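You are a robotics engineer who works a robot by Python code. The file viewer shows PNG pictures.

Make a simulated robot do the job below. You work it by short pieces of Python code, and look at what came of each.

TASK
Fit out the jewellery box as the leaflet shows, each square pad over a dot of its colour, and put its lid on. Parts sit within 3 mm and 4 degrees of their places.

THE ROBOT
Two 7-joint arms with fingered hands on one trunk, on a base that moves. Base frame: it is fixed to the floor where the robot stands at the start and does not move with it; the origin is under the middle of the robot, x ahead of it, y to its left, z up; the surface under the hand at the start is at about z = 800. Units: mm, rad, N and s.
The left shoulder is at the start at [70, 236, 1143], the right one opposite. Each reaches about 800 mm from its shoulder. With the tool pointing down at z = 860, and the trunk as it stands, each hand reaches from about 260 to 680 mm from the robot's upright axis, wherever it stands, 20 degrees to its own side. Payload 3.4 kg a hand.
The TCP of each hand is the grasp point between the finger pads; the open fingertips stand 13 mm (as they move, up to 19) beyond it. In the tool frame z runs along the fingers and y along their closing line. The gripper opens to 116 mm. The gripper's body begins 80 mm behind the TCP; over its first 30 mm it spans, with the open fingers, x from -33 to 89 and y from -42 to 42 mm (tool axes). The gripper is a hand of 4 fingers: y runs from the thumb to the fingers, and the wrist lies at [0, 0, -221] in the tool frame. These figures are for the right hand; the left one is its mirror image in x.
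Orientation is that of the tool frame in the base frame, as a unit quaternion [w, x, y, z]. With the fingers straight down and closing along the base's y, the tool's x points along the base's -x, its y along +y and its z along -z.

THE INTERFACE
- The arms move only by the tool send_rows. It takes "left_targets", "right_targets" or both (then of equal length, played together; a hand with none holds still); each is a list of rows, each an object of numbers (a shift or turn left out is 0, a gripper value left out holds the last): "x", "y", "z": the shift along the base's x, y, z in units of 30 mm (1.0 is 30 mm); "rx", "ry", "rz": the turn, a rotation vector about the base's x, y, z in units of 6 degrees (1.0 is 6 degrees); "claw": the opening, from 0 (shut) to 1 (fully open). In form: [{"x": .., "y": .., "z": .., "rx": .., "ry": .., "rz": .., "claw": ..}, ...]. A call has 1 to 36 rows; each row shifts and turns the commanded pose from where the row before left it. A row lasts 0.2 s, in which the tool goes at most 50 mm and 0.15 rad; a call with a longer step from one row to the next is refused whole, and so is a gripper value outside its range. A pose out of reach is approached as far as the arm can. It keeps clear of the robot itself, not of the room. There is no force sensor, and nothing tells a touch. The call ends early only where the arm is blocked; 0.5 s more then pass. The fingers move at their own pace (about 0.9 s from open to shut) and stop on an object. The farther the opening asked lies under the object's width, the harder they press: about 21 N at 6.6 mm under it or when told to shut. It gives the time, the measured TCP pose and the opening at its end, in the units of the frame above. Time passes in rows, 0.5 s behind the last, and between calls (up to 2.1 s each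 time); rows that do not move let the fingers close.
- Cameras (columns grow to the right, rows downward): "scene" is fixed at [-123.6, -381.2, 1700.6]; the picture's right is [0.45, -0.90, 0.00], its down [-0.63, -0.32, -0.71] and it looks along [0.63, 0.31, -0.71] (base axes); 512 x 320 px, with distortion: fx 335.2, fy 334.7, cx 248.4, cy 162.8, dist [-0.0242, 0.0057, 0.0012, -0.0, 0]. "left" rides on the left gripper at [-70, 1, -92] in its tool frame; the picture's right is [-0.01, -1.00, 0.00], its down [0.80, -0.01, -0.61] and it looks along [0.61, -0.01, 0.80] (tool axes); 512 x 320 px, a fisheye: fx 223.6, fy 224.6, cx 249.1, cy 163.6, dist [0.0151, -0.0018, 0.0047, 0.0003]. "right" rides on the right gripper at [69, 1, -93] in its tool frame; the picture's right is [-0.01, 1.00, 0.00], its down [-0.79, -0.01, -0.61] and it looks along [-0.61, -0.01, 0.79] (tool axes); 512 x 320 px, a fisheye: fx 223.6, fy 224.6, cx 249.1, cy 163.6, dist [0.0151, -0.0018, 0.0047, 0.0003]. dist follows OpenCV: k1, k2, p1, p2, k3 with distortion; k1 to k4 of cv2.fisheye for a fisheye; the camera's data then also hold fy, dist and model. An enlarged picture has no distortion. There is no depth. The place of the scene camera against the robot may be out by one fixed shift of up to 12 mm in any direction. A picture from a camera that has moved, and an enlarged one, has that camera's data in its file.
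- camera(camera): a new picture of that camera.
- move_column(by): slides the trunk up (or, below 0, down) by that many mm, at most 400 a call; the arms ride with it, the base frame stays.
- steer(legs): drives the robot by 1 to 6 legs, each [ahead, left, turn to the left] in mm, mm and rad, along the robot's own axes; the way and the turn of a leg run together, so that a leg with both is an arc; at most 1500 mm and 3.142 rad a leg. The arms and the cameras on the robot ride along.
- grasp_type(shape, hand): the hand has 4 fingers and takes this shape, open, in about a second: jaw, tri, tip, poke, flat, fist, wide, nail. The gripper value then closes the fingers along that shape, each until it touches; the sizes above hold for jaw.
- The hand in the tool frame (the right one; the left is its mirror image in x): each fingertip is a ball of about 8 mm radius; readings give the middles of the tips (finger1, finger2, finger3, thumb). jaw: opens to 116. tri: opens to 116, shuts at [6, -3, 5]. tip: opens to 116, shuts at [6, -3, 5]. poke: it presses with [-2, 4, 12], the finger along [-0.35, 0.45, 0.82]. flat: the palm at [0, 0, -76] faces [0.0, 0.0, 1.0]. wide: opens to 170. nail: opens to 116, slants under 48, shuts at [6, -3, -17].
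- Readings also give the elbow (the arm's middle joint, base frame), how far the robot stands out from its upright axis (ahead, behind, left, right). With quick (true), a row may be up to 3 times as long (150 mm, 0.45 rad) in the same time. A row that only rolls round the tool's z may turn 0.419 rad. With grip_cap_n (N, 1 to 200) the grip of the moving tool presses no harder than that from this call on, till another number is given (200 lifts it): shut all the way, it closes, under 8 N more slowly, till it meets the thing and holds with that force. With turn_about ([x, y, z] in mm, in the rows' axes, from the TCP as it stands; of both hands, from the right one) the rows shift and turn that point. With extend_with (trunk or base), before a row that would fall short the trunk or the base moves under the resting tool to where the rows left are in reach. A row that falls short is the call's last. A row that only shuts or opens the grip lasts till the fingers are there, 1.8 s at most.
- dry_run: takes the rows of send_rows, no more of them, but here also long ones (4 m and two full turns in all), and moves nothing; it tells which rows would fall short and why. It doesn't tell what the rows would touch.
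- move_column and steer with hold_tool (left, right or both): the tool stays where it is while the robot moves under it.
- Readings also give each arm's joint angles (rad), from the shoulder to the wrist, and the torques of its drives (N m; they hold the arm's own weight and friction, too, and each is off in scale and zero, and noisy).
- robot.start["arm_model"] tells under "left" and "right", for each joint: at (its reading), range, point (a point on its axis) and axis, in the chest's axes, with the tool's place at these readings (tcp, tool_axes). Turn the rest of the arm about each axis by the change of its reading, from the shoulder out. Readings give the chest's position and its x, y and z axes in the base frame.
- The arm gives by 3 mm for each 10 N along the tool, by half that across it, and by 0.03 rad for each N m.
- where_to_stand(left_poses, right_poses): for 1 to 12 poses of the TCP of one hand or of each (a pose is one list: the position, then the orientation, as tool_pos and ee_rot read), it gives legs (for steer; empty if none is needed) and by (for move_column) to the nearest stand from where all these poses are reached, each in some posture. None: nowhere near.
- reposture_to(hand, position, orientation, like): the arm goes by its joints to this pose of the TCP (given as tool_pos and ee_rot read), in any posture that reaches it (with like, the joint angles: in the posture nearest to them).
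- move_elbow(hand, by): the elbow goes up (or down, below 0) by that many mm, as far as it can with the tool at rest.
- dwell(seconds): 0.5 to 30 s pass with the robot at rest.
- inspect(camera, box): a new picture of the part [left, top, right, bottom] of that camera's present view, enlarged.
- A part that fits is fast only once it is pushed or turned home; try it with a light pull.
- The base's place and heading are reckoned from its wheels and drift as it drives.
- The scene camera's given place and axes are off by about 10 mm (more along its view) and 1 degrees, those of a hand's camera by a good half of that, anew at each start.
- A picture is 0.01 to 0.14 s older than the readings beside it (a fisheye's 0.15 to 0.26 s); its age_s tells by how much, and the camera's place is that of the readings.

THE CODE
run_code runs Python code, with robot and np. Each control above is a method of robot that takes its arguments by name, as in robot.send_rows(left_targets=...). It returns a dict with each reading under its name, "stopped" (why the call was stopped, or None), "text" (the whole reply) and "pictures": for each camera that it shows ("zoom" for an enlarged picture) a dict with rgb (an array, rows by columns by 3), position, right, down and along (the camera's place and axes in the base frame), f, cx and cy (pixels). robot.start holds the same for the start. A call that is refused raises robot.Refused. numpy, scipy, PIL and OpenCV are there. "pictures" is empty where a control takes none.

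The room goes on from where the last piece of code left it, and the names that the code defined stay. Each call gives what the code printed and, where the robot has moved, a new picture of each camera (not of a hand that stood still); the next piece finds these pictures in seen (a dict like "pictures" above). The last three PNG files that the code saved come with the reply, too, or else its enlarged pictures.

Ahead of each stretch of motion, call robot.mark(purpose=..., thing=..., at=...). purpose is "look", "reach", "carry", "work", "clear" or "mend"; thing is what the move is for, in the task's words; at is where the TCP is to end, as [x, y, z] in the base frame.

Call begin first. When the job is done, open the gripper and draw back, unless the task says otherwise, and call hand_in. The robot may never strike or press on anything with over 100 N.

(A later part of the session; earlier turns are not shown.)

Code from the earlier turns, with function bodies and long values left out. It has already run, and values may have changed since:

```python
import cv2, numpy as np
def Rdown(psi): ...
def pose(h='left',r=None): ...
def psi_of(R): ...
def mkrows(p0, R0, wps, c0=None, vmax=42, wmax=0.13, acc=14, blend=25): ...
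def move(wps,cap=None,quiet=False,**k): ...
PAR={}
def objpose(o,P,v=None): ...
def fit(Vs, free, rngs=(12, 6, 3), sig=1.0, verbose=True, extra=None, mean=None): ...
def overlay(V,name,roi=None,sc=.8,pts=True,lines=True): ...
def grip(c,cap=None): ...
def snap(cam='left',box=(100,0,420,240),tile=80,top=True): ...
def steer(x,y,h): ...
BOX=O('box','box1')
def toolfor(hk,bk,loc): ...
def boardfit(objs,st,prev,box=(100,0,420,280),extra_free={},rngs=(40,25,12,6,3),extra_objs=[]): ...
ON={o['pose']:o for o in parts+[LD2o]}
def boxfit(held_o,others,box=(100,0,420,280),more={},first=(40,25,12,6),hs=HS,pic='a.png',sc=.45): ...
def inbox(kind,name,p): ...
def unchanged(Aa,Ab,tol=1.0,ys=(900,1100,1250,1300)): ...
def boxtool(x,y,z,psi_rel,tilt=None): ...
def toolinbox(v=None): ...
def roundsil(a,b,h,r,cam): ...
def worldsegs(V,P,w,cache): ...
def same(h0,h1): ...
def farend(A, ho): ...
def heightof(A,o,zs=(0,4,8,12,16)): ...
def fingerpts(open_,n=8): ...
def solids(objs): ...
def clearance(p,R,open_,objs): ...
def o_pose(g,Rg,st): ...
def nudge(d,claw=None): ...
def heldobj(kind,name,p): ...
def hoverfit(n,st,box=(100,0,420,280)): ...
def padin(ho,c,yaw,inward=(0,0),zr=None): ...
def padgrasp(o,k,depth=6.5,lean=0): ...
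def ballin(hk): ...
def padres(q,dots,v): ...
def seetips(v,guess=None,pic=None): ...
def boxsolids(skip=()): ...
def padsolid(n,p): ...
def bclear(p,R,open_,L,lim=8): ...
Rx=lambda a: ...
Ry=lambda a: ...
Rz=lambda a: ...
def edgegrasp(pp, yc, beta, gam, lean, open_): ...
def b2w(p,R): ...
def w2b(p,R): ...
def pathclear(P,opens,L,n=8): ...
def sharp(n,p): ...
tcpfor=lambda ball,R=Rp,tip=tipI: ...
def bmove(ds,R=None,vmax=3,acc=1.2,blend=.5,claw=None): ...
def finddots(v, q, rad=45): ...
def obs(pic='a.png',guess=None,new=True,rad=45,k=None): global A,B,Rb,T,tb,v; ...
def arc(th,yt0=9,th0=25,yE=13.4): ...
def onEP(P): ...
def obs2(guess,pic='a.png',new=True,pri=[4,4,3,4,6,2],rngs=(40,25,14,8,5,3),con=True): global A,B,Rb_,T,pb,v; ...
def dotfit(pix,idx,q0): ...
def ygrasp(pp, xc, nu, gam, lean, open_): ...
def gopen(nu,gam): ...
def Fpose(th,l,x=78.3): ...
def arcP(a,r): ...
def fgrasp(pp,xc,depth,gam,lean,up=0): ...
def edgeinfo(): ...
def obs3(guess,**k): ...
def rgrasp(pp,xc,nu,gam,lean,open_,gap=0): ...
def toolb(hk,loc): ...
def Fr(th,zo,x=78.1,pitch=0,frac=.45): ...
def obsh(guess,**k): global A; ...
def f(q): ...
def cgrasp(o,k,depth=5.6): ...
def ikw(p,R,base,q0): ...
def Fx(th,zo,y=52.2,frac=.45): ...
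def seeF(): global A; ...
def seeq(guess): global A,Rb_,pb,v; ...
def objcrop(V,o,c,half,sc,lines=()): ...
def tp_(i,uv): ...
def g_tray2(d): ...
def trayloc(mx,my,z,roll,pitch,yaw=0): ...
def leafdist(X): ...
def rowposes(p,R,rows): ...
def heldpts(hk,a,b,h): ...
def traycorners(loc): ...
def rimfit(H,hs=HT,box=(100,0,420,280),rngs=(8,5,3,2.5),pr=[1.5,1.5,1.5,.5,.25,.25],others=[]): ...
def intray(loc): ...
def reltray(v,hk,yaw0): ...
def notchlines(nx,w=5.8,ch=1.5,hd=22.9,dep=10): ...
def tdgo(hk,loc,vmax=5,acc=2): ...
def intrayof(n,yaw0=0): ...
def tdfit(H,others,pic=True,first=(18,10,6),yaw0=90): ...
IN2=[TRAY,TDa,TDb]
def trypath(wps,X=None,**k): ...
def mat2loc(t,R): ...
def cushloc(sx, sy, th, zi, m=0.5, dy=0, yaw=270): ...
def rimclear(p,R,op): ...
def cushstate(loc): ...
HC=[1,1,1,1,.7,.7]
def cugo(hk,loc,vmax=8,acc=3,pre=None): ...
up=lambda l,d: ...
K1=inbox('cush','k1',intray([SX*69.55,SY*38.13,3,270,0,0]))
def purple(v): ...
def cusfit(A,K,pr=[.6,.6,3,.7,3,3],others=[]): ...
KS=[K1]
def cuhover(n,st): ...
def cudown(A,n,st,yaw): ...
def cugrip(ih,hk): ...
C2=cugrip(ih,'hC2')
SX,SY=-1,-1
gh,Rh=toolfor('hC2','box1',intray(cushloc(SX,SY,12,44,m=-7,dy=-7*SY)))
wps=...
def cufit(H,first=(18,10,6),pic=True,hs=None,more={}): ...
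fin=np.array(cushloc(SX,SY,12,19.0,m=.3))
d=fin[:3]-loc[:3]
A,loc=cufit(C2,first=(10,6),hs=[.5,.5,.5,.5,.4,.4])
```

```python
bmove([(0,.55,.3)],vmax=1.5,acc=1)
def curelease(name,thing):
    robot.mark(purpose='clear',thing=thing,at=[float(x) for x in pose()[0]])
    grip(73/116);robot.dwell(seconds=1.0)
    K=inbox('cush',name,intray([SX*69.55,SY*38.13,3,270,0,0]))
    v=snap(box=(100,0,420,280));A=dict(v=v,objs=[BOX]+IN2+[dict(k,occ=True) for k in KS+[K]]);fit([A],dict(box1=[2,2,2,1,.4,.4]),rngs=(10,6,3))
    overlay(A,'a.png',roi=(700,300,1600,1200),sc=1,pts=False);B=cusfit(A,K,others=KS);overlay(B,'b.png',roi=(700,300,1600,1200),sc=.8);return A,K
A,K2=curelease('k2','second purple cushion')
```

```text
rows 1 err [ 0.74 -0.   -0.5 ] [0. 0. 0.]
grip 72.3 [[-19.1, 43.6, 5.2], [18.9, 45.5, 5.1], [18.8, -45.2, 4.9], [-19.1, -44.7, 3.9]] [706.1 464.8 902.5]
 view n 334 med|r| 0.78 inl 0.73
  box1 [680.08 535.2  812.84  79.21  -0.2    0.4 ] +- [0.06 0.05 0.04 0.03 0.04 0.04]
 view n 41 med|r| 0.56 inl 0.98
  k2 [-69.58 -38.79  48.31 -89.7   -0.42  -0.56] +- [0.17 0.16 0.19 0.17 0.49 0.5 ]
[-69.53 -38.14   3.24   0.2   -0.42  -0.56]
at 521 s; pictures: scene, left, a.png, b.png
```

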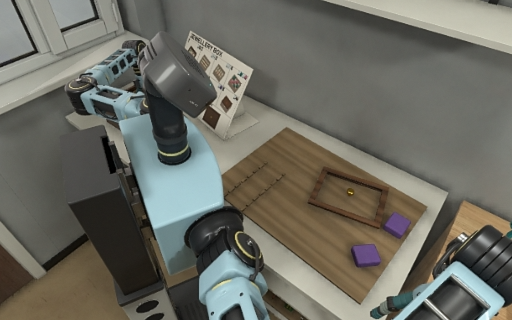

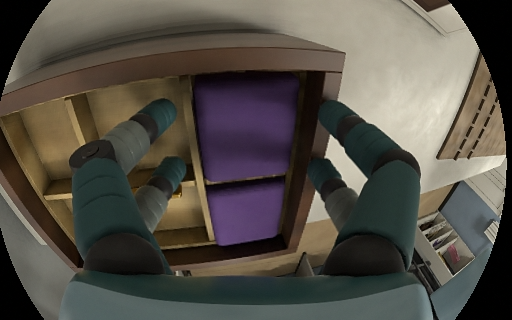

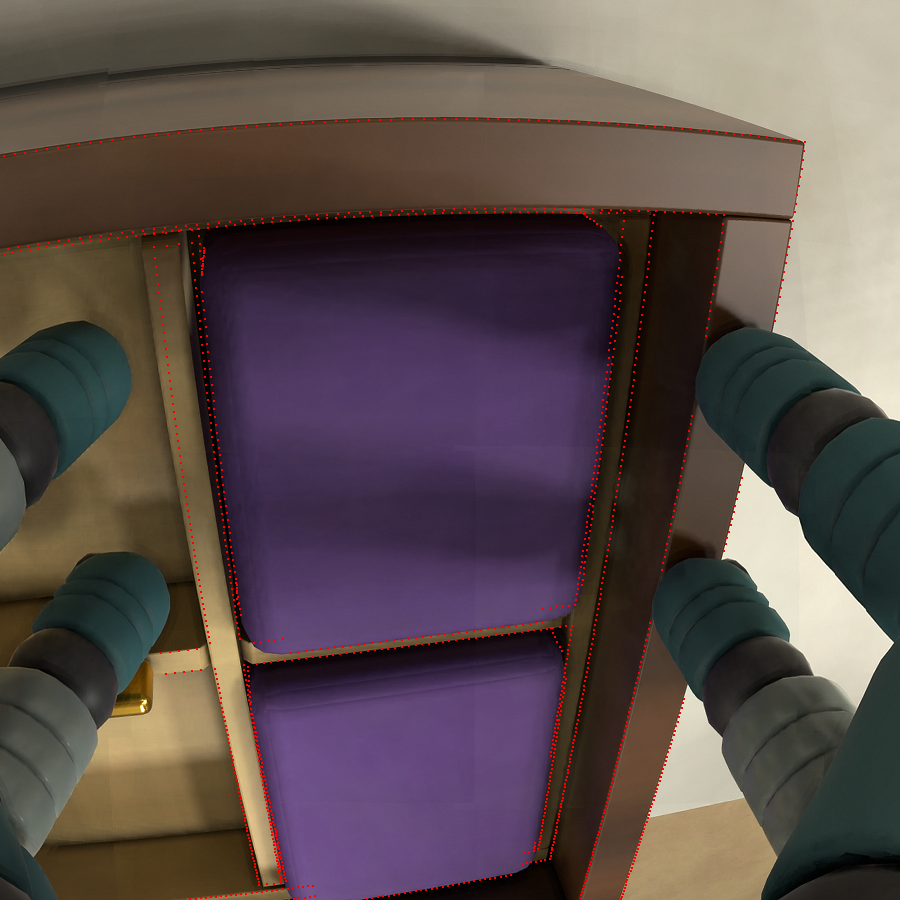

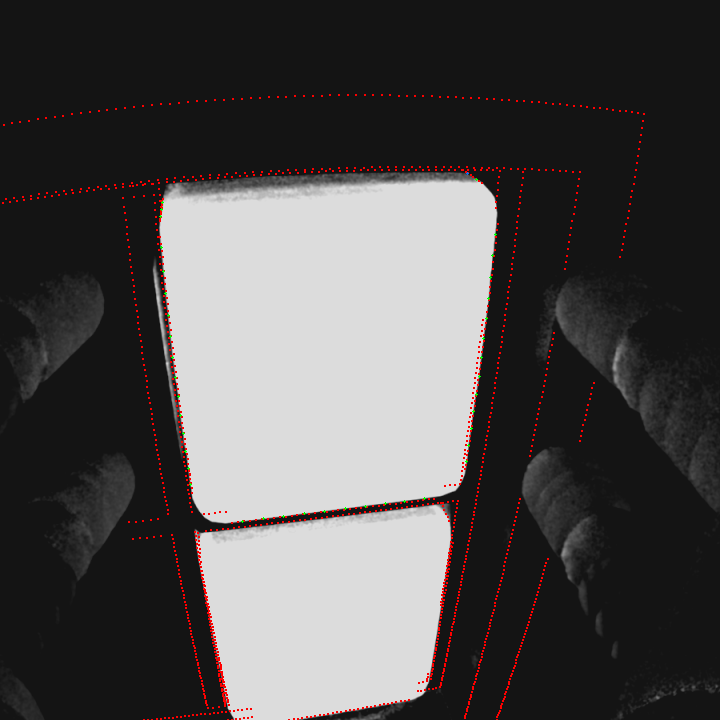

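```python
fit([A],dict(box1=[2,2,2,1,.4,.4],TDa=[.5,.3,.3,2,.5,0],trayb=[.5,.5,.1,.3,0,0]),rngs=(16,10,6,3));print(intrayof('TDa',270));KS.append(K2)
B=cusfit(A,K2,others=KS);B=cusfit(A,K1,others=KS);overlay(A,'a.png',roi=(700,300,1600,1300),sc=.9,pts=False)
t3,_=objpose(ON['c3'],PAR);t4,_=objpose(ON['c4'],PAR)
for base in [(226,18,-55),(226,18,-62),(225,-2,-62),(225,-2,-70),(225,-2,-76),(220,-30,-70)]:
    for nm,t_,ps in [('c3',t3,121.8),('c4',t4,164.2)]:
        q,e=ikw(t_+[0,0,29],Rdown(ps),base,[1.4,.2,-1.5,1.3,-1.7,1.5,0]);print(base,nm,np.round(q,2),round(float(e),1))
```

```text
view n 347 med|r| 0.46 inl 0.96
  box1 [680.08 535.16 812.78  79.28  -0.17   0.36] +- [0.08 0.06 0.05 0.04 0.04 0.05]
  TDa [-36.32  -0.88  48.7  -88.96   0.3    0.  ] +- [0.09 0.1  0.22 0.08 0.25 0.  ]
  trayb [ 0.48 -0.41 45.07 -0.09  0.    0.  ] +- [0.09 0.07 0.07 0.06 0.   0.  ]
[-36.8   -0.52   3.63   1.13   0.3    0.  ]
 view n 41 med|r| 0.57 inl 0.98
  k2 [-69.53 -38.71  48.47 -89.73  -0.44  -0.67] +- [0.17 0.16 0.19 0.17 0.48 0.5 ]
[-69.95 -38.41   3.39   0.36  -0.44  -0.67]
 view n 39 med|r| 0.23 inl 0.97
  k1 [-69.07  37.86  48.82 -89.09   0.29   0.57] +- [0.17 0.31 0.22 0.2  0.48 0.57]
[-69.61  38.16   3.75   1.     0.29   0.57]
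(226, 18, -55) c3 [ 1.39 -0.18 -1.56  0.75 -1.72  1.47 -0.69] 0.0
(226, 18, -55) c4 [ 1.45 -0.25 -1.83  0.2  -1.38  1.26 -0.44] 42.7
(226, 18, -62) c3 [ 1.39  0.08 -1.56  1.04 -1.72  1.48 -0.54] 0.0
(226, 18, -62) c4 [ 1.45 -0.12 -1.77  0.2  -1.42  1.33 -0.44] 22.3
(225, -2, -62) c3 [ 1.38  0.16 -1.57  1.19 -1.73  1.48 -0.47] 0.0
(225, -2, -62) c4 [ 1.44 -0.11 -1.73  0.2  -1.46  1.38 -0.45] 9.6
(225, -2, -70) c3 [ 1.38  0.41 -1.56  1.42 -1.73  1.48 -0.36] 0.0
(225, -2, -70) c4 [ 1.39  0.31 -1.49  0.72 -1.7   1.46 -0.21] 0.0
(225, -2, -76) c3 [ 1.37  0.6  -1.55  1.56 -1.74  1.47 -0.29] 0.0
(225, -2, -76) c4 [ 1.37  0.56 -1.49  0.98 -1.7   1.46 -0.1 ] 0.0
(220, -30, -70) c3 [ 1.37  0.51 -1.57  1.57 -1.74  1.48 -0.29] 0.0
(220, -30, -70) c4 [ 1.38  0.47 -1.5   0.99 -1.7   1.47 -0.11] 0.0
at 521 s; pictures: a.png
```

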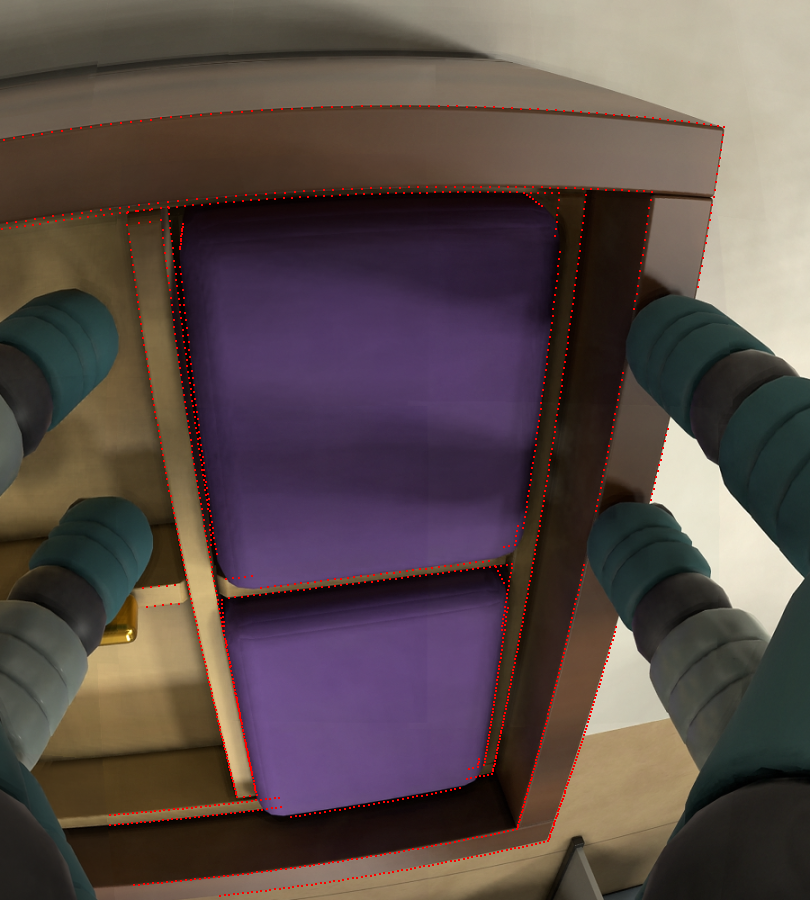

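```python
p,R=pose();t,Rr=objpose(ON['c3'],PAR);g,Rg=o_pose(t+[0,0,29],Rdown(121.8),'st9')
robot.mark(purpose='reach',thing='third purple cushion',at=[float(x) for x in g])
wps=[(p+[0,0,30],R),((703,390,955),Rdown(166),55/116),((698,220,955),Rdown(160)),((688,15,945),Rdown(152))];RP=trypath(wps,vmax=40,acc=10,blend=18)
move(wps,vmax=40,acc=10,blend=18,quiet=True);steer(226,16,-62)
A=boardfit(list(ON.values()),'st10','st9');overlay(A,'a.png',roi=(450,0,1850,1400),sc=.5,lines=False)
g,Rg=o_pose(t+[0,0,29],Rdown(121.8),'st10');wps=[(g+[40,90,75],Rg,74/116),(g+[0,0,50],Rg,76/116)];print(robot.dry_run(left_targets=mkrows(*pose(),wps+[(g,Rg)]))['text'][:200])
```

```text
16 every row is in reach
leaf 56
rows 16 err [-2.  -1.4 -1.2] [-0.19  0.17  0.23]
leg [ 1.11 -2.27 -0.43]
left pos [ 638.8 -186.4  944.1] psi 126.51 tilt [-0.15 -0.05] grip 54.7 stopped None
  q [1.497, 1.346, -1.403, 2.253, -1.522, 1.653, -0.501] elbow [740.2, 98.1, 1141.1] base [228.1, 17.2, -1.095] chest z 1140.3 t 526.7
 view n 122 med|r| 0.56 inl 0.93
  st10 [-1.39  0.38 -0.41] +- [0.43 0.26 0.04]
  dp_120 [ 0.    0.    0.44  0.08 -0.16  0.  ] +- [0.   0.   0.37 0.12 0.12 0.  ]
every row is in reach
left fingertips at the last pose, as now bent (base frame): [[519.0, -456.0, 834.0], [499.0, -423.0, 834.0], [439.0, -461.0, 834.0], [460.0, -493.0, 834.0]]
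at 527 s; pictures: scene, right, left, a.png
```

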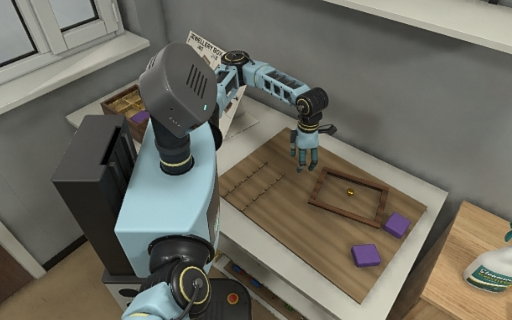

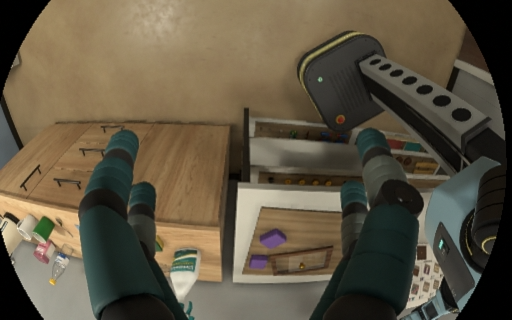

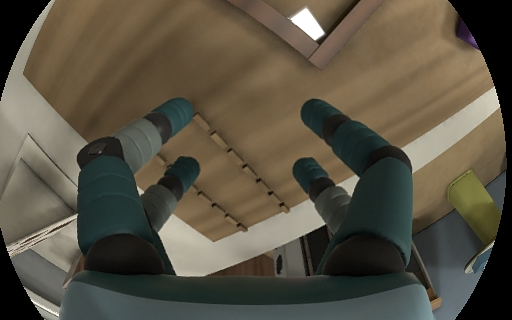

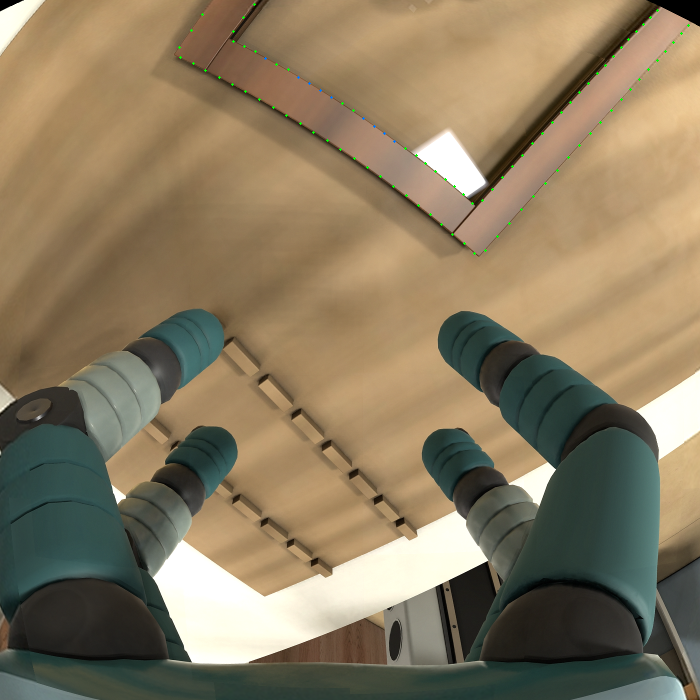

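```python
VL3=A;move(wps,vmax=40,acc=12);robot.dwell(seconds=.5);A=cuhover('c3','st10');VL4=A
```

```text
rows 11 err [-0.42 -1.34 -0.27] [ 0.51 -0.02  0.15]
left pos [ 479.3 -459.1  888.3] psi 122.36 tilt [0.02 0.51] grip 75.1 stopped None
  q [1.471, 0.138, -1.517, 1.119, -1.674, 1.569, -0.503] elbow [602.1, -177.9, 1112.1] base [228.1, 17.2, -1.093] chest z 1139.7 t 529.4
 view n 186 med|r| 0.28 inl 0.98
  c3 [ 475.27 -456.74  805.3   122.09] +- [0.15 0.16 0.   0.17]
  dp_122 [ 0.97  1.4  -0.97 -0.05 -0.13  0.14] +- [0.18 0.17 0.17 0.08 0.07 0.05]
in hand [ -0.16   0.78 -77.76  -0.     0.38   0.31]
at 530 s; pictures: scene, left, a.png
```

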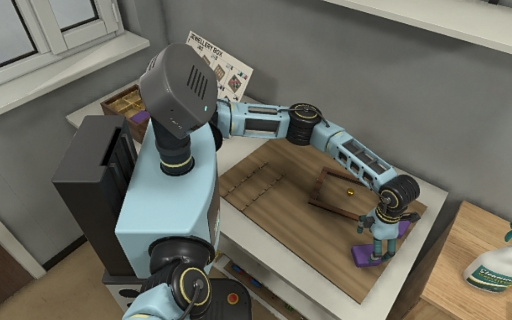

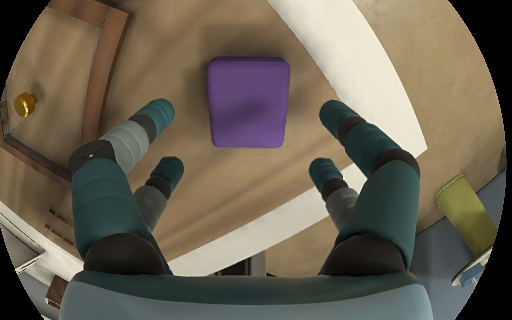

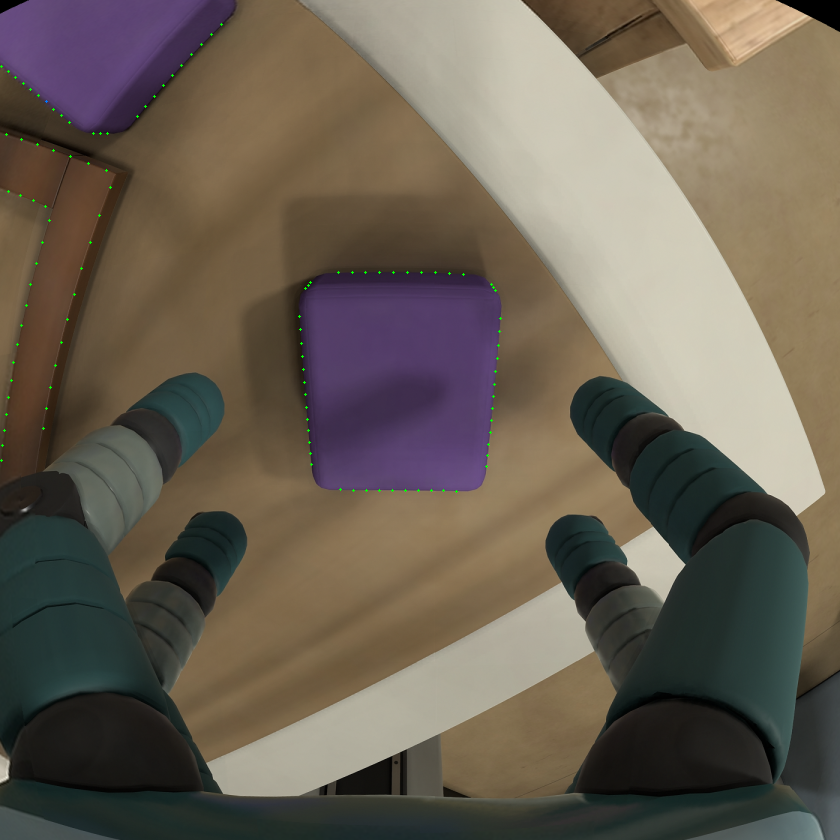

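```python
ih=cudown(A,'c3','st10',0);assert np.abs(ih[:2]).max()<4.5 and abs(ih[2]+29)<3.5
C3=cugrip(ih,'hC3')
```

```text
rows 5 err [-0.92 -0.02 -0.14] [-0.35  0.04  0.  ]
 view n 52 med|r| 0.12 inl 1.00
  tmpc [ -0.94  -0.41 -30.81 180.05   0.06   0.06] +- [0.08 0.08 0.11 0.13 0.25 0.23]
rows 1 err [-0.06 -0.27 -0.19] [0. 0. 0.]
grip 54.2 [[-19.0, 35.2, 4.7], [19.0, 35.3, 5.4], [19.0, -35.0, 4.4], [-19.7, -35.2, 3.6]] [ 478.5 -459.6  837.7]
 view n 46 med|r| 0.22 inl 0.91
  hC3 [ -0.06  -0.   -28.87 180.2    0.21   0.28] +- [0.09 0.11 0.12 0.18 0.34 0.3 ]
at 534 s; pictures: scene, left, a.png
```

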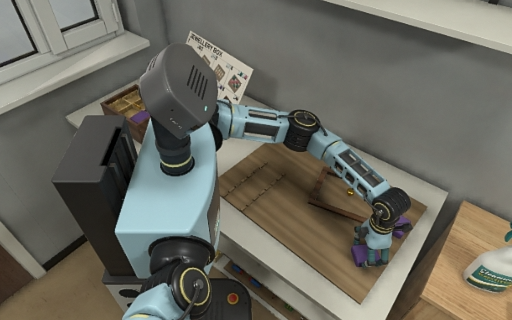

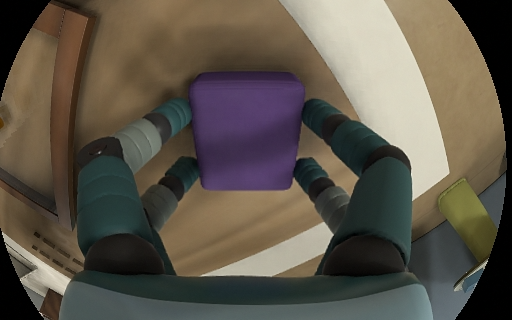

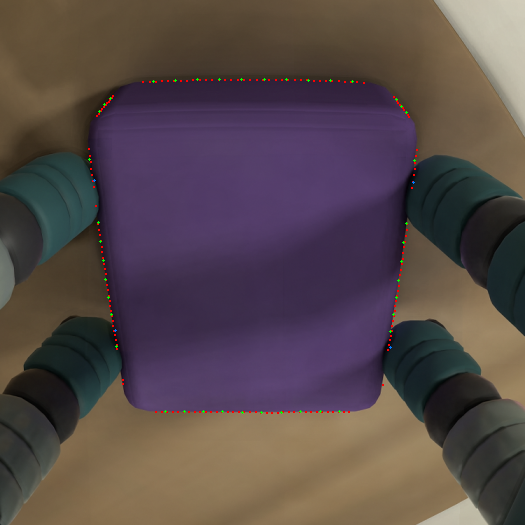

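```python
C30=ON.pop('c3');SX,SY=1,1
gh,Rh=toolfor('hC3','box1',intray(cushloc(SX,SY,12,44,m=-7,dy=-7*SY)));print(gh,psi_of(Rh))
robot.mark(purpose='carry',thing='third purple cushion',at=[float(x) for x in gh-[0,0,25]])
p,R=pose();wps=[(p+[0,0,45],R),((545,-330,930),Rdown(127)),((596,-227,948),Rdown(131))];RP=trypath(wps,vmax=40,acc=10,blend=20)
move(wps,vmax=40,acc=10,blend=20,quiet=True);steer(226,22,-25.3)
wps=[((680,220,957),Rdown(168)),((668,420,962),Rh),(gh+[0,-12,34],Rh),(gh,Rh)]
RP=trypath(wps,X=heldpts('hC3',70,100,29),vmax=40,acc=10,blend=20)
X=heldpts('hC3',70,59,29);print([int(((X@R_.T+p_)[:,2].min())-899) for p_,R_ in RP][-10:]);print([np.round(w2b(p_,R_)[0]).astype(int).tolist() for p_,R_ in RP][-10:])
```

```text
[660.24 598.   928.01] 168.94410102412036
11 every row is in reach
leaf 370
rows 11 err [1.8 0.7 2.8] [-0.14 -0.31 -0.03]
leg [-4.93  2.03  0.65]
left pos [667.7  54.  951.6] psi 168.41 tilt [0.24 0.09] grip 54.0 stopped None
  q [1.499, 1.129, -1.382, 2.194, -1.529, 1.688, -0.265] elbow [617.6, 354.9, 1136.3] base [222.5, 22.8, -0.444] chest z 1140.1 t 538.9
18 every row is in reach
leaf 76
[28, 28, 28, 28, 28, 28, 28, 19, 3, -5]
[[-196, -30, 146], [-159, -21, 147], [-123, -12, 148], [-86, -3, 149], [-49, 6, 149], [-12, 15, 149], [25, 24, 149], [46, 29, 140], [54, 30, 125], [57, 31, 116]]
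at 539 s; pictures: scene, right, left
```

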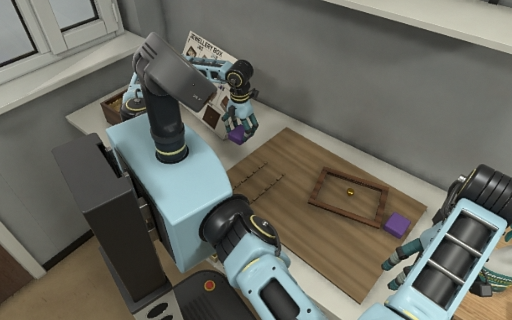

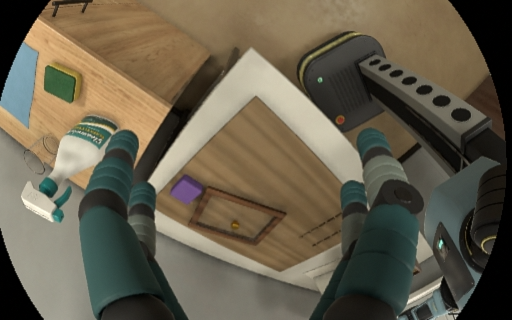

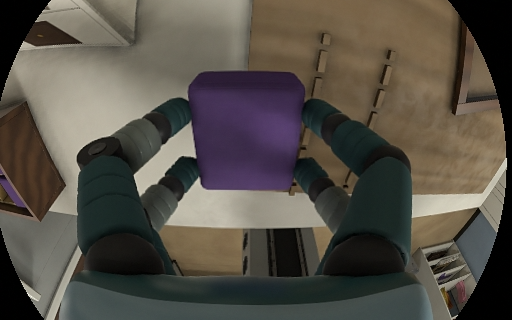

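```python
move(wps,vmax=40,acc=10,blend=20);robot.dwell(seconds=.5)
A,loc=cufit(C3,first=(40,25,12,6),more={'TDb':[.4,.3,.2,1,.3,0]});print(intrayof('TDb',90))
```

```text
rows 18 err [-0.94  0.4  -0.51] [-0.1  -0.19 -0.2 ]
left pos [659.3 598.4 927.5] psi 168.75 tilt [ 2.79 10.96] grip 54.0 stopped None
  q [1.464, 2.241, -1.525, 1.627, -1.693, 1.449, -1.922] elbow [357.5, 474.4, 1154.9] base [222.5, 22.8, -0.444] chest z 1137.7 t 543.6
 view n 380 med|r| 0.37 inl 0.94
  box1 [677.22 535.27 812.9   79.14   0.1    0.33] +- [0.07 0.06 0.05 0.04 0.06 0.06]
  trayb [ 0.52 -0.34 45.14 -0.02  0.    0.  ] +- [0.07 0.06 0.07 0.05 0.   0.  ]
  TDb [37.05 -1.2  48.35 89.83  0.06  0.  ] +- [0.14 0.11 0.2  0.13 0.29 0.  ]
  hC3 [ -0.75  -0.09 -28.84 180.22  -0.03   0.13] +- [0.09 0.11 0.12 0.17 0.37 0.32]
in tray [ 63.37  28.9   41.53 -90.14  11.66  -0.63] {'inx_iny': [-6.2, -8.4, 14.2], 'outx_iny': [8.9, -8.4, 23.4], 'inx_outy': [-6.1, 9.9, 13.6], 'outx_outy': [8.8, 9.9, 22.8]}
rim clearance 25.203711483113317
[36.53 -0.84  3.21 -0.16  0.06  0.  ]
at 544 s; pictures: scene, left, a.png
```

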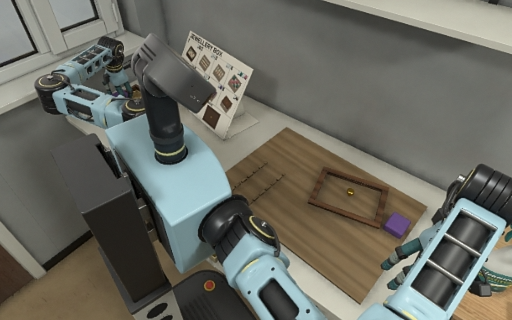

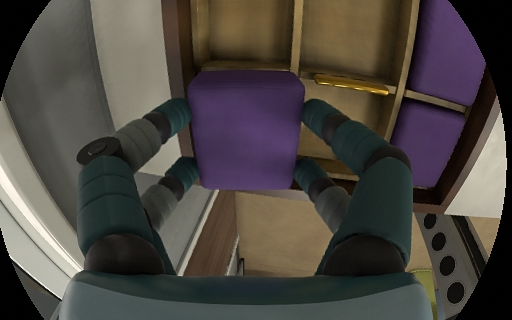

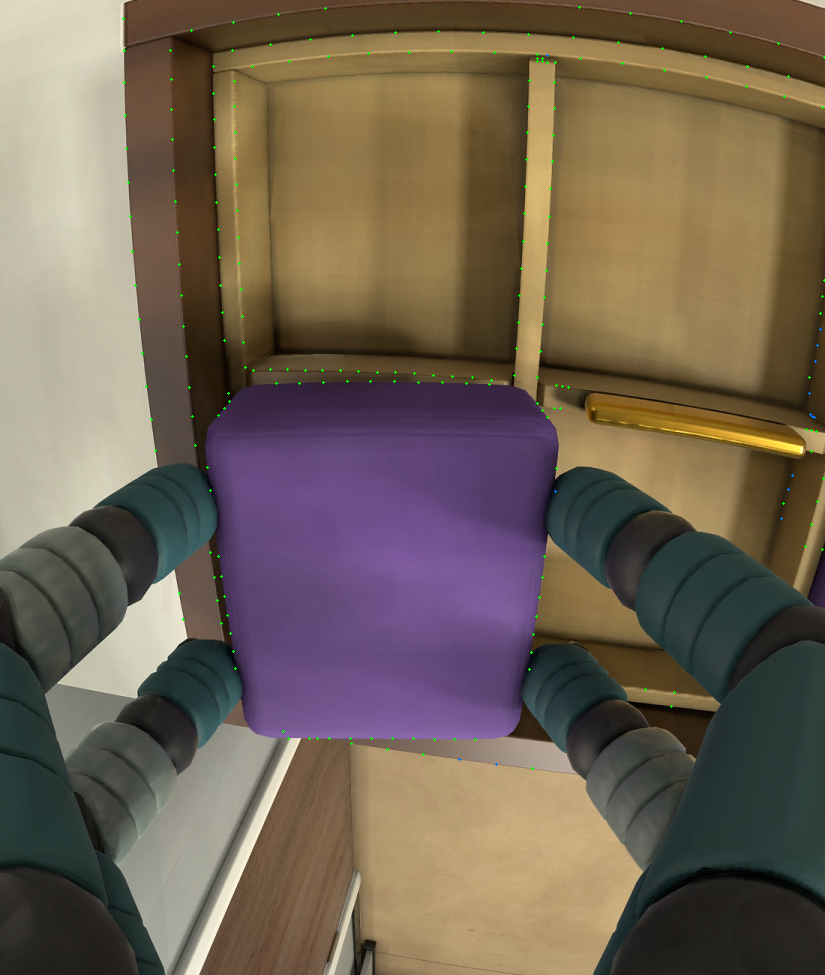

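```python
fin=np.array(cushloc(SX,SY,11,19.7,m=.5));cugo('hC3',up(fin,8.5),pre=up(fin,15));A,loc=cufit(C3,first=(10,6));print(fin)
```

```text
rows 5 err [ 1.13 -0.08 -2.07] [ 0.16  0.22 -0.15]
 view n 365 med|r| 0.46 inl 0.91
  box1 [678.2  535.56 811.48  79.13   0.15   0.25] +- [0.07 0.05 0.05 0.04 0.06 0.04]
  trayb [ 0.47 -0.46 45.24  0.01  0.    0.  ] +- [0.07 0.08 0.07 0.05 0.   0.  ]
  hC3 [ -0.77  -0.07 -28.84 180.23  -0.11   0.09] +- [0.09 0.11 0.12 0.17 0.37 0.32]
in tray [ 70.62  38.17  25.28 -90.17  10.96   0.16] {'inx_iny': [1.0, 0.8, -2.1], 'outx_iny': [1.6, 0.7, 6.5], 'inx_outy': [1.2, 0.6, -2.0], 'outx_outy': [1.4, 0.8, 6.7]}
rim clearance 7.600586256128363
[ 70.77  38.13  17.64 -90.    11.     0.  ]
at 546 s; pictures: scene, left, a.png
```

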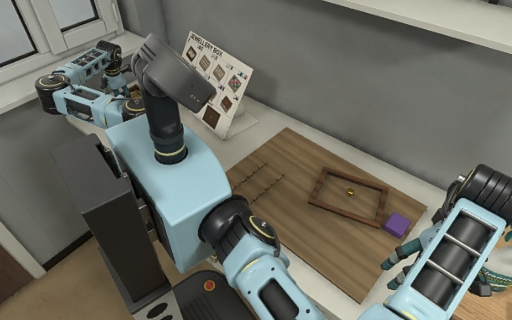

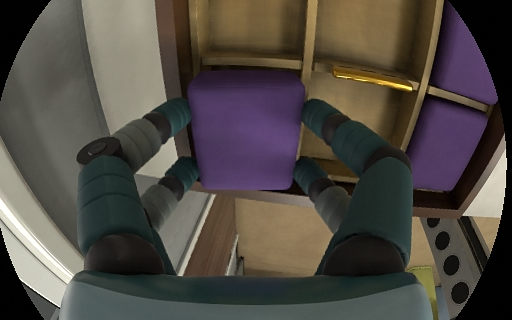

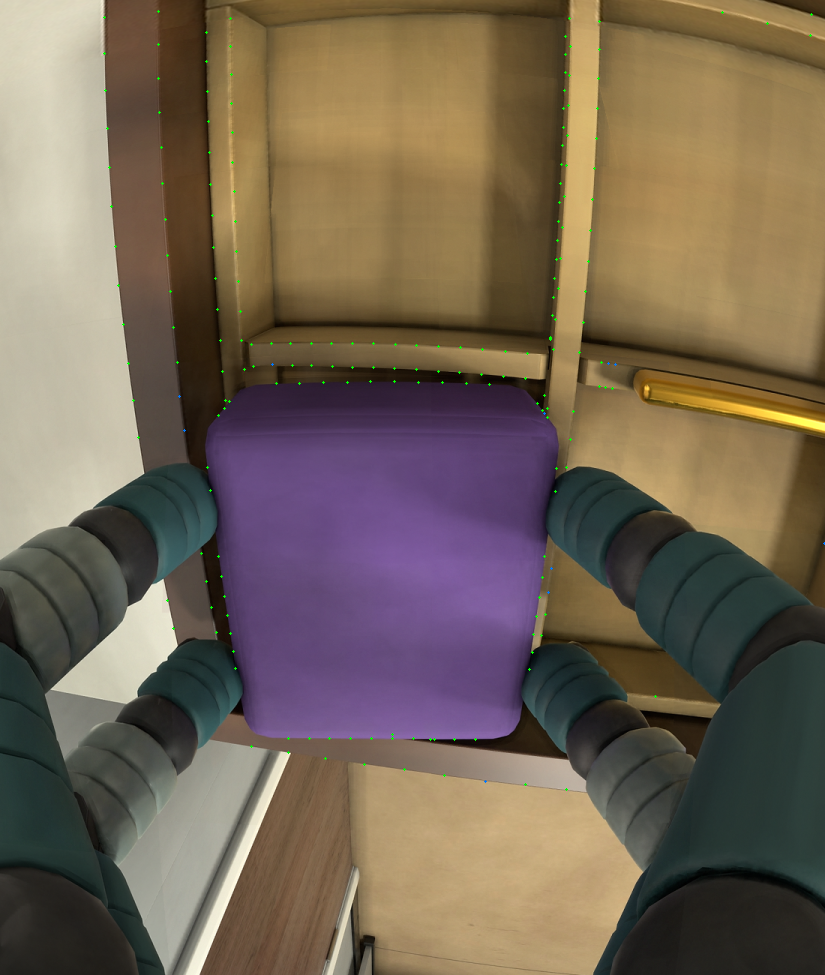

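```python
d=fin[:3]-loc[:3];d[2]+=.2;print(d);bmove([(d[0],d[1],-1.5),(d[0],d[1],d[2])],vmax=3,acc=1.2,blend=.5);robot.dwell(seconds=.5);A,loc=cufit(C3,first=(10,6),hs=[.5,.5,.5,.5,.4,.4])
```

```text
[ 0.15 -0.04 -7.43]
rows 5 err [-0.26  0.06  1.43] [ 0.09 -0.25  0.09]
 view n 353 med|r| 0.47 inl 0.90
  box1 [678.33 535.83 812.91  79.29   0.01   0.27] +- [0.06 0.05 0.05 0.04 0.06 0.04]
  trayb [ 0.43 -0.47 45.3  -0.02  0.    0.  ] +- [0.07 0.08 0.07 0.05 0.   0.  ]
  hC3 [ -0.75  -0.18 -28.91 180.36  -0.2    0.28] +- [0.08 0.09 0.11 0.17 0.29 0.26]
in tray [ 70.81  38.06  17.87 -90.04  11.02   0.24] {'inx_iny': [1.3, 0.7, -9.6], 'outx_iny': [1.3, 0.6, -0.9], 'inx_outy': [1.3, 0.8, -9.4], 'outx_outy': [1.3, 0.9, -0.7]}
rim clearance 0.5689715742438501
at 548 s; pictures: scene, left, a.png
```

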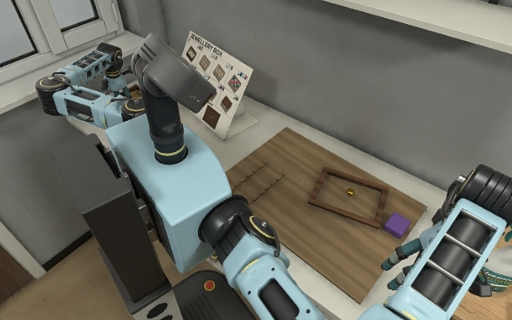

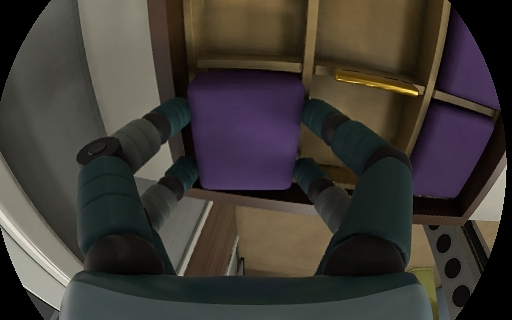

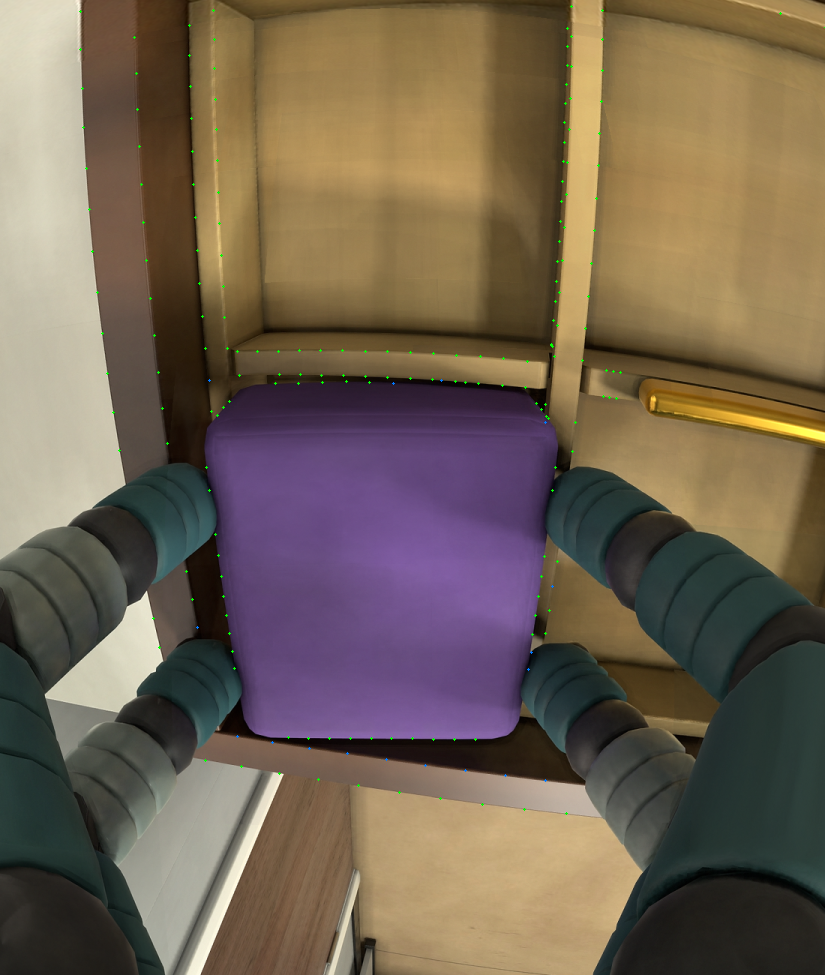

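```python
A,K3=curelease('k3','third purple cushion')
fit([A],dict(box1=[2,2,2,1,.4,.4],TDb=[.5,.3,.3,2,.5,0],trayb=[.5,.5,.1,.3,0,0]),rngs=(16,10,6,3));print(intrayof('TDb',90))
```

```text
grip 73.3 [[-19.3, 45.4, 4.4], [18.8, 45.0, 5.1], [19.4, -43.7, 5.4], [-18.3, -44.6, 3.9]] [652.6 606.7 901.6]
 view n 385 med|r| 0.46 inl 0.88
  box1 [678.27 534.82 811.39  79.24   0.05   0.18] +- [0.05 0.03 0.04 0.02 0.04 0.03]
 view n 28 med|r| 0.11 inl 0.96
  k3 [ 70.75  37.67  49.27 -90.46   0.29  -0.71] +- [0.17 0.16 0.2  0.24 0.45 0.46]
[70.31 38.16  3.97 -0.44  0.29 -0.71]
 view n 384 med|r| 0.47 inl 0.92
  box1 [678.1  534.82 811.34  79.42   0.08   0.23] +- [0.07 0.04 0.04 0.05 0.05 0.04]
  TDb [36.08 -0.7  48.7  89.65  2.53  0.  ] +- [0.07 0.2  0.24 0.07 0.2  0.  ]
  trayb [ 0.47 -0.59 45.36 -0.19  0.    0.  ] +- [0.07 0.07 0.06 0.05 0.   0.  ]
[35.61  0.01  3.34 -0.16  2.53  0.  ]
at 550 s; pictures: scene, left, a.png, b.png
```

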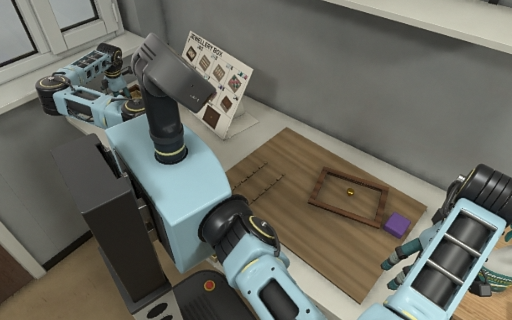

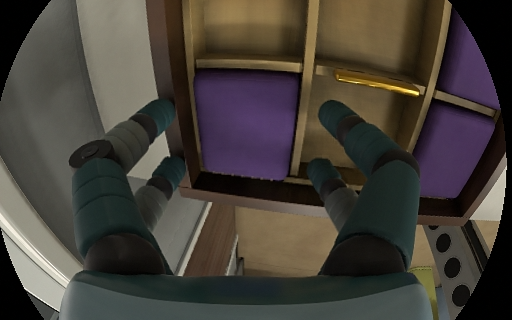

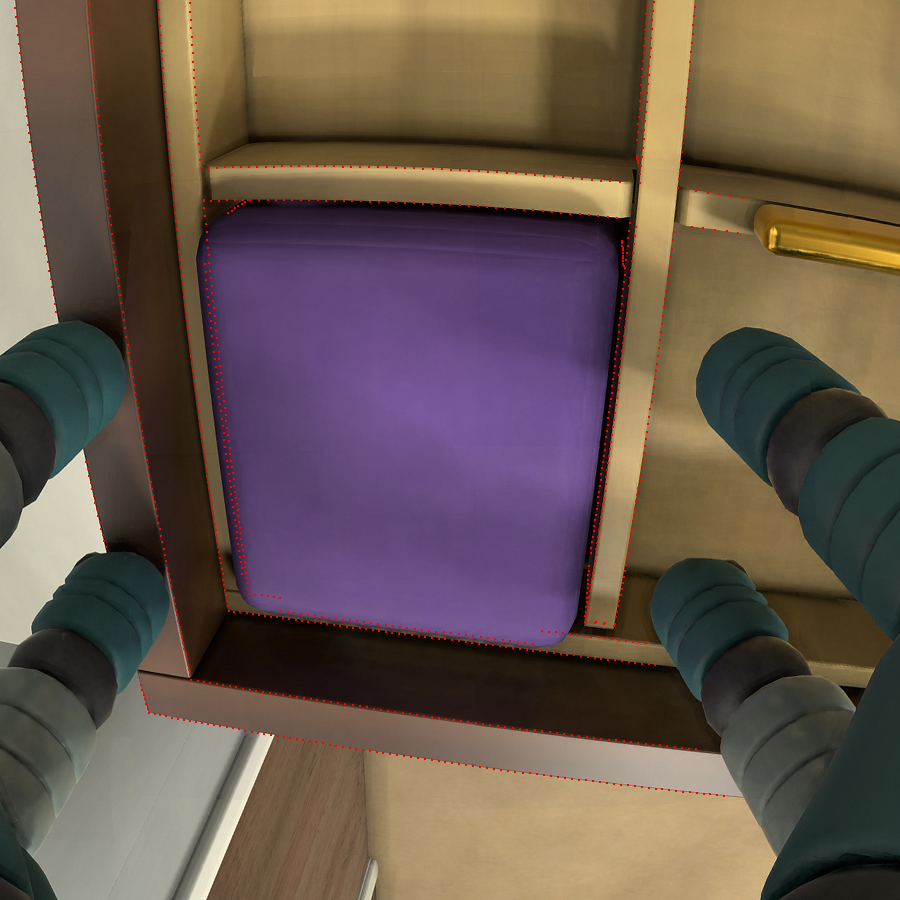

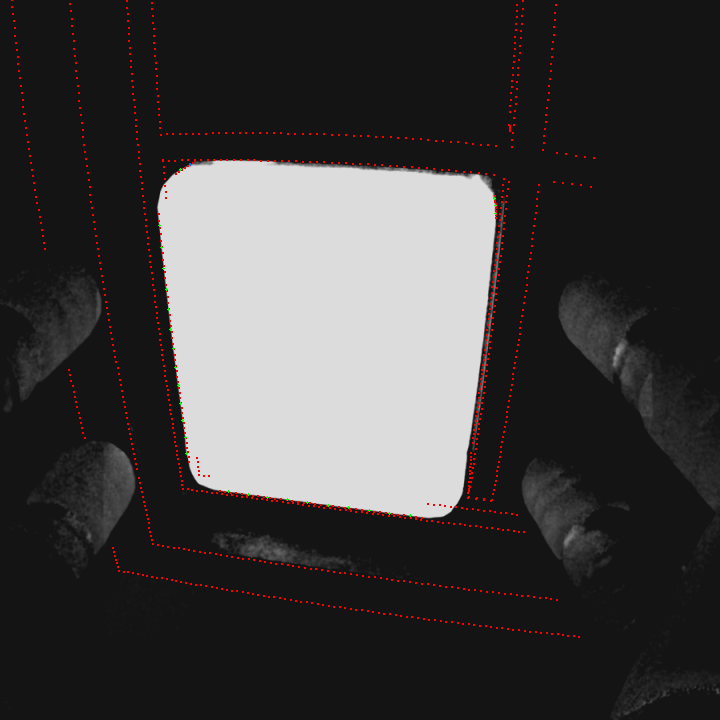

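```python
KS.append(K3);PAR['TDb']=np.array(intray([36.55,-.3,3.3,89.84,0,0]));PAR['trayb'][2]=45.0
t,Rr=objpose(ON['c4'],PAR)
for op in (58,64,70): print(op,clearance(t+[0,0,29],Rdown(164.2),op,[ON['lid1']]))
g,Rg=o_pose(t+[0,0,29],Rdown(164.2),'st5');robot.mark(purpose='reach',thing='fourth purple cushion',at=[float(x) for x in g])
p,R=pose();wps=[(p+[0,0,32],R),((660,520,955),Rdown(172),62/116),((680,230,957),Rdown(190)),((668,60,950),Rdown(210))];RP=trypath(wps,vmax=40,acc=10,blend=18)
move(wps,vmax=40,acc=10,blend=18,quiet=True);steer(224,-2,-76)
A=boardfit(list(ON.values()),'st11','st10');overlay(A,'a.png',roi=(450,0,1850,1400),sc=.6,lines=False);VL5=A
g,Rg=o_pose(t+[0,0,29],Rdown(164.2),'st11');wps=[(g+[-20,50,75],Rg,72/116),(g+[0,0,50],Rg,74/116)];print(robot.dry_run(left_targets=mkrows(*pose(),wps+[(g,Rg)]))['text'][:200])
```

```text
58 {'lid1': 3.4}
64 {'lid1': 2.3}
70 {'lid1': 1.9}
18 every row is in reach
leaf 76
rows 18 err [-2.   1.7  1.7] [-0.08 -0.14  0.27]
leg [ 20.73 -14.96  -0.88]
left pos [ 539.2 -319.7  950.9] psi 159.96 tilt [-0.02 -0.11] grip 61.8 stopped None
  q [1.464, 1.157, -1.349, 2.21, -1.536, 1.695, 0.45] elbow [734.7, -86.7, 1131.8] base [225.0, -7.3, -1.32] chest z 1143.2 t 557.4
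 view n 145 med|r| 0.53 inl 0.92
  st11 [ 0.55  2.61 -0.22] +- [0.42 0.36 0.04]
  dp_125 [ 0.    0.    1.11  0.14 -0.12  0.  ] +- [0.   0.   0.33 0.11 0.14 0.  ]
every row is in reach
left fingertips at the last pose, as now bent (base frame): [[654.0, -491.0, 834.0], [618.0, -480.0, 834.0], [597.0, -556.0, 834.0], [633.0, -566.0, 835.0]]
at 557 s; pictures: scene, right, left, a.png
```

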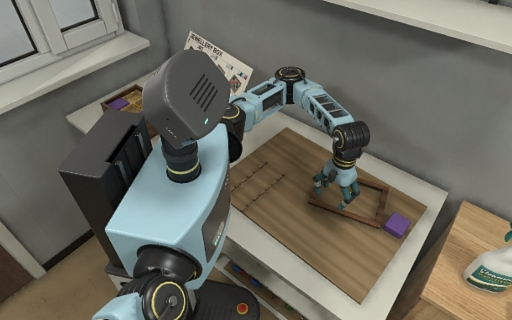

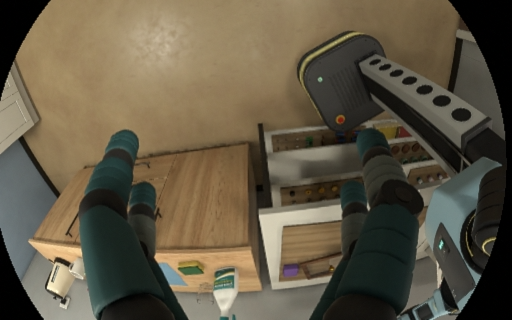

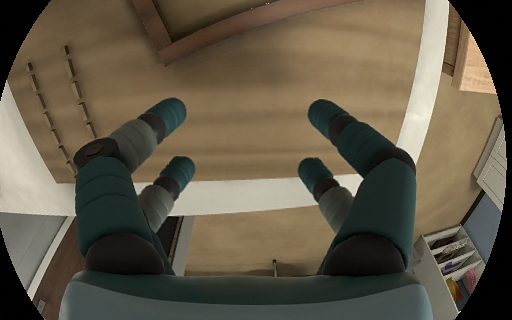

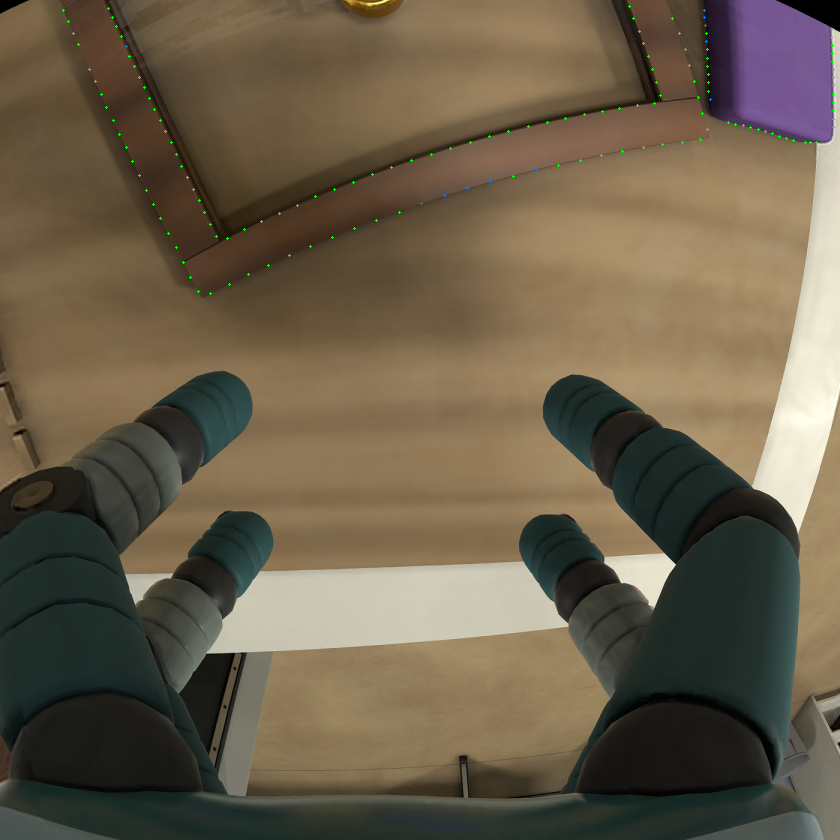

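```python
move(wps,vmax=36,acc=11);robot.dwell(seconds=.5);A=cuhover('c4','st11');VL6=A
```

```text
rows 9 err [ 1.83  0.26 -0.27] [ 0.08 -0.24 -0.29]
left pos [ 626.8 -523.   888.3] psi 164.13 tilt [0.24 0.08] grip 72.8 stopped None
  q [1.428, 0.586, -1.41, 1.035, -1.717, 1.58, -0.087] elbow [654.9, -218.7, 1114.9] base [225.0, -7.2, -1.32] chest z 1143.6 t 559.7
 view n 193 med|r| 0.26 inl 0.98
  c4 [ 623.69 -521.08  805.3   -15.59] +- [0.16 0.12 0.   0.18]
  dp_127 [-0.25  0.6  -0.03  0.13  0.03  0.39] +- [0.25 0.12 0.14 0.04 0.1  0.06]
in hand [   1.29    1.7   -78.69 -179.89   -0.26    0.15]
at 560 s; pictures: scene, left, a.png
```

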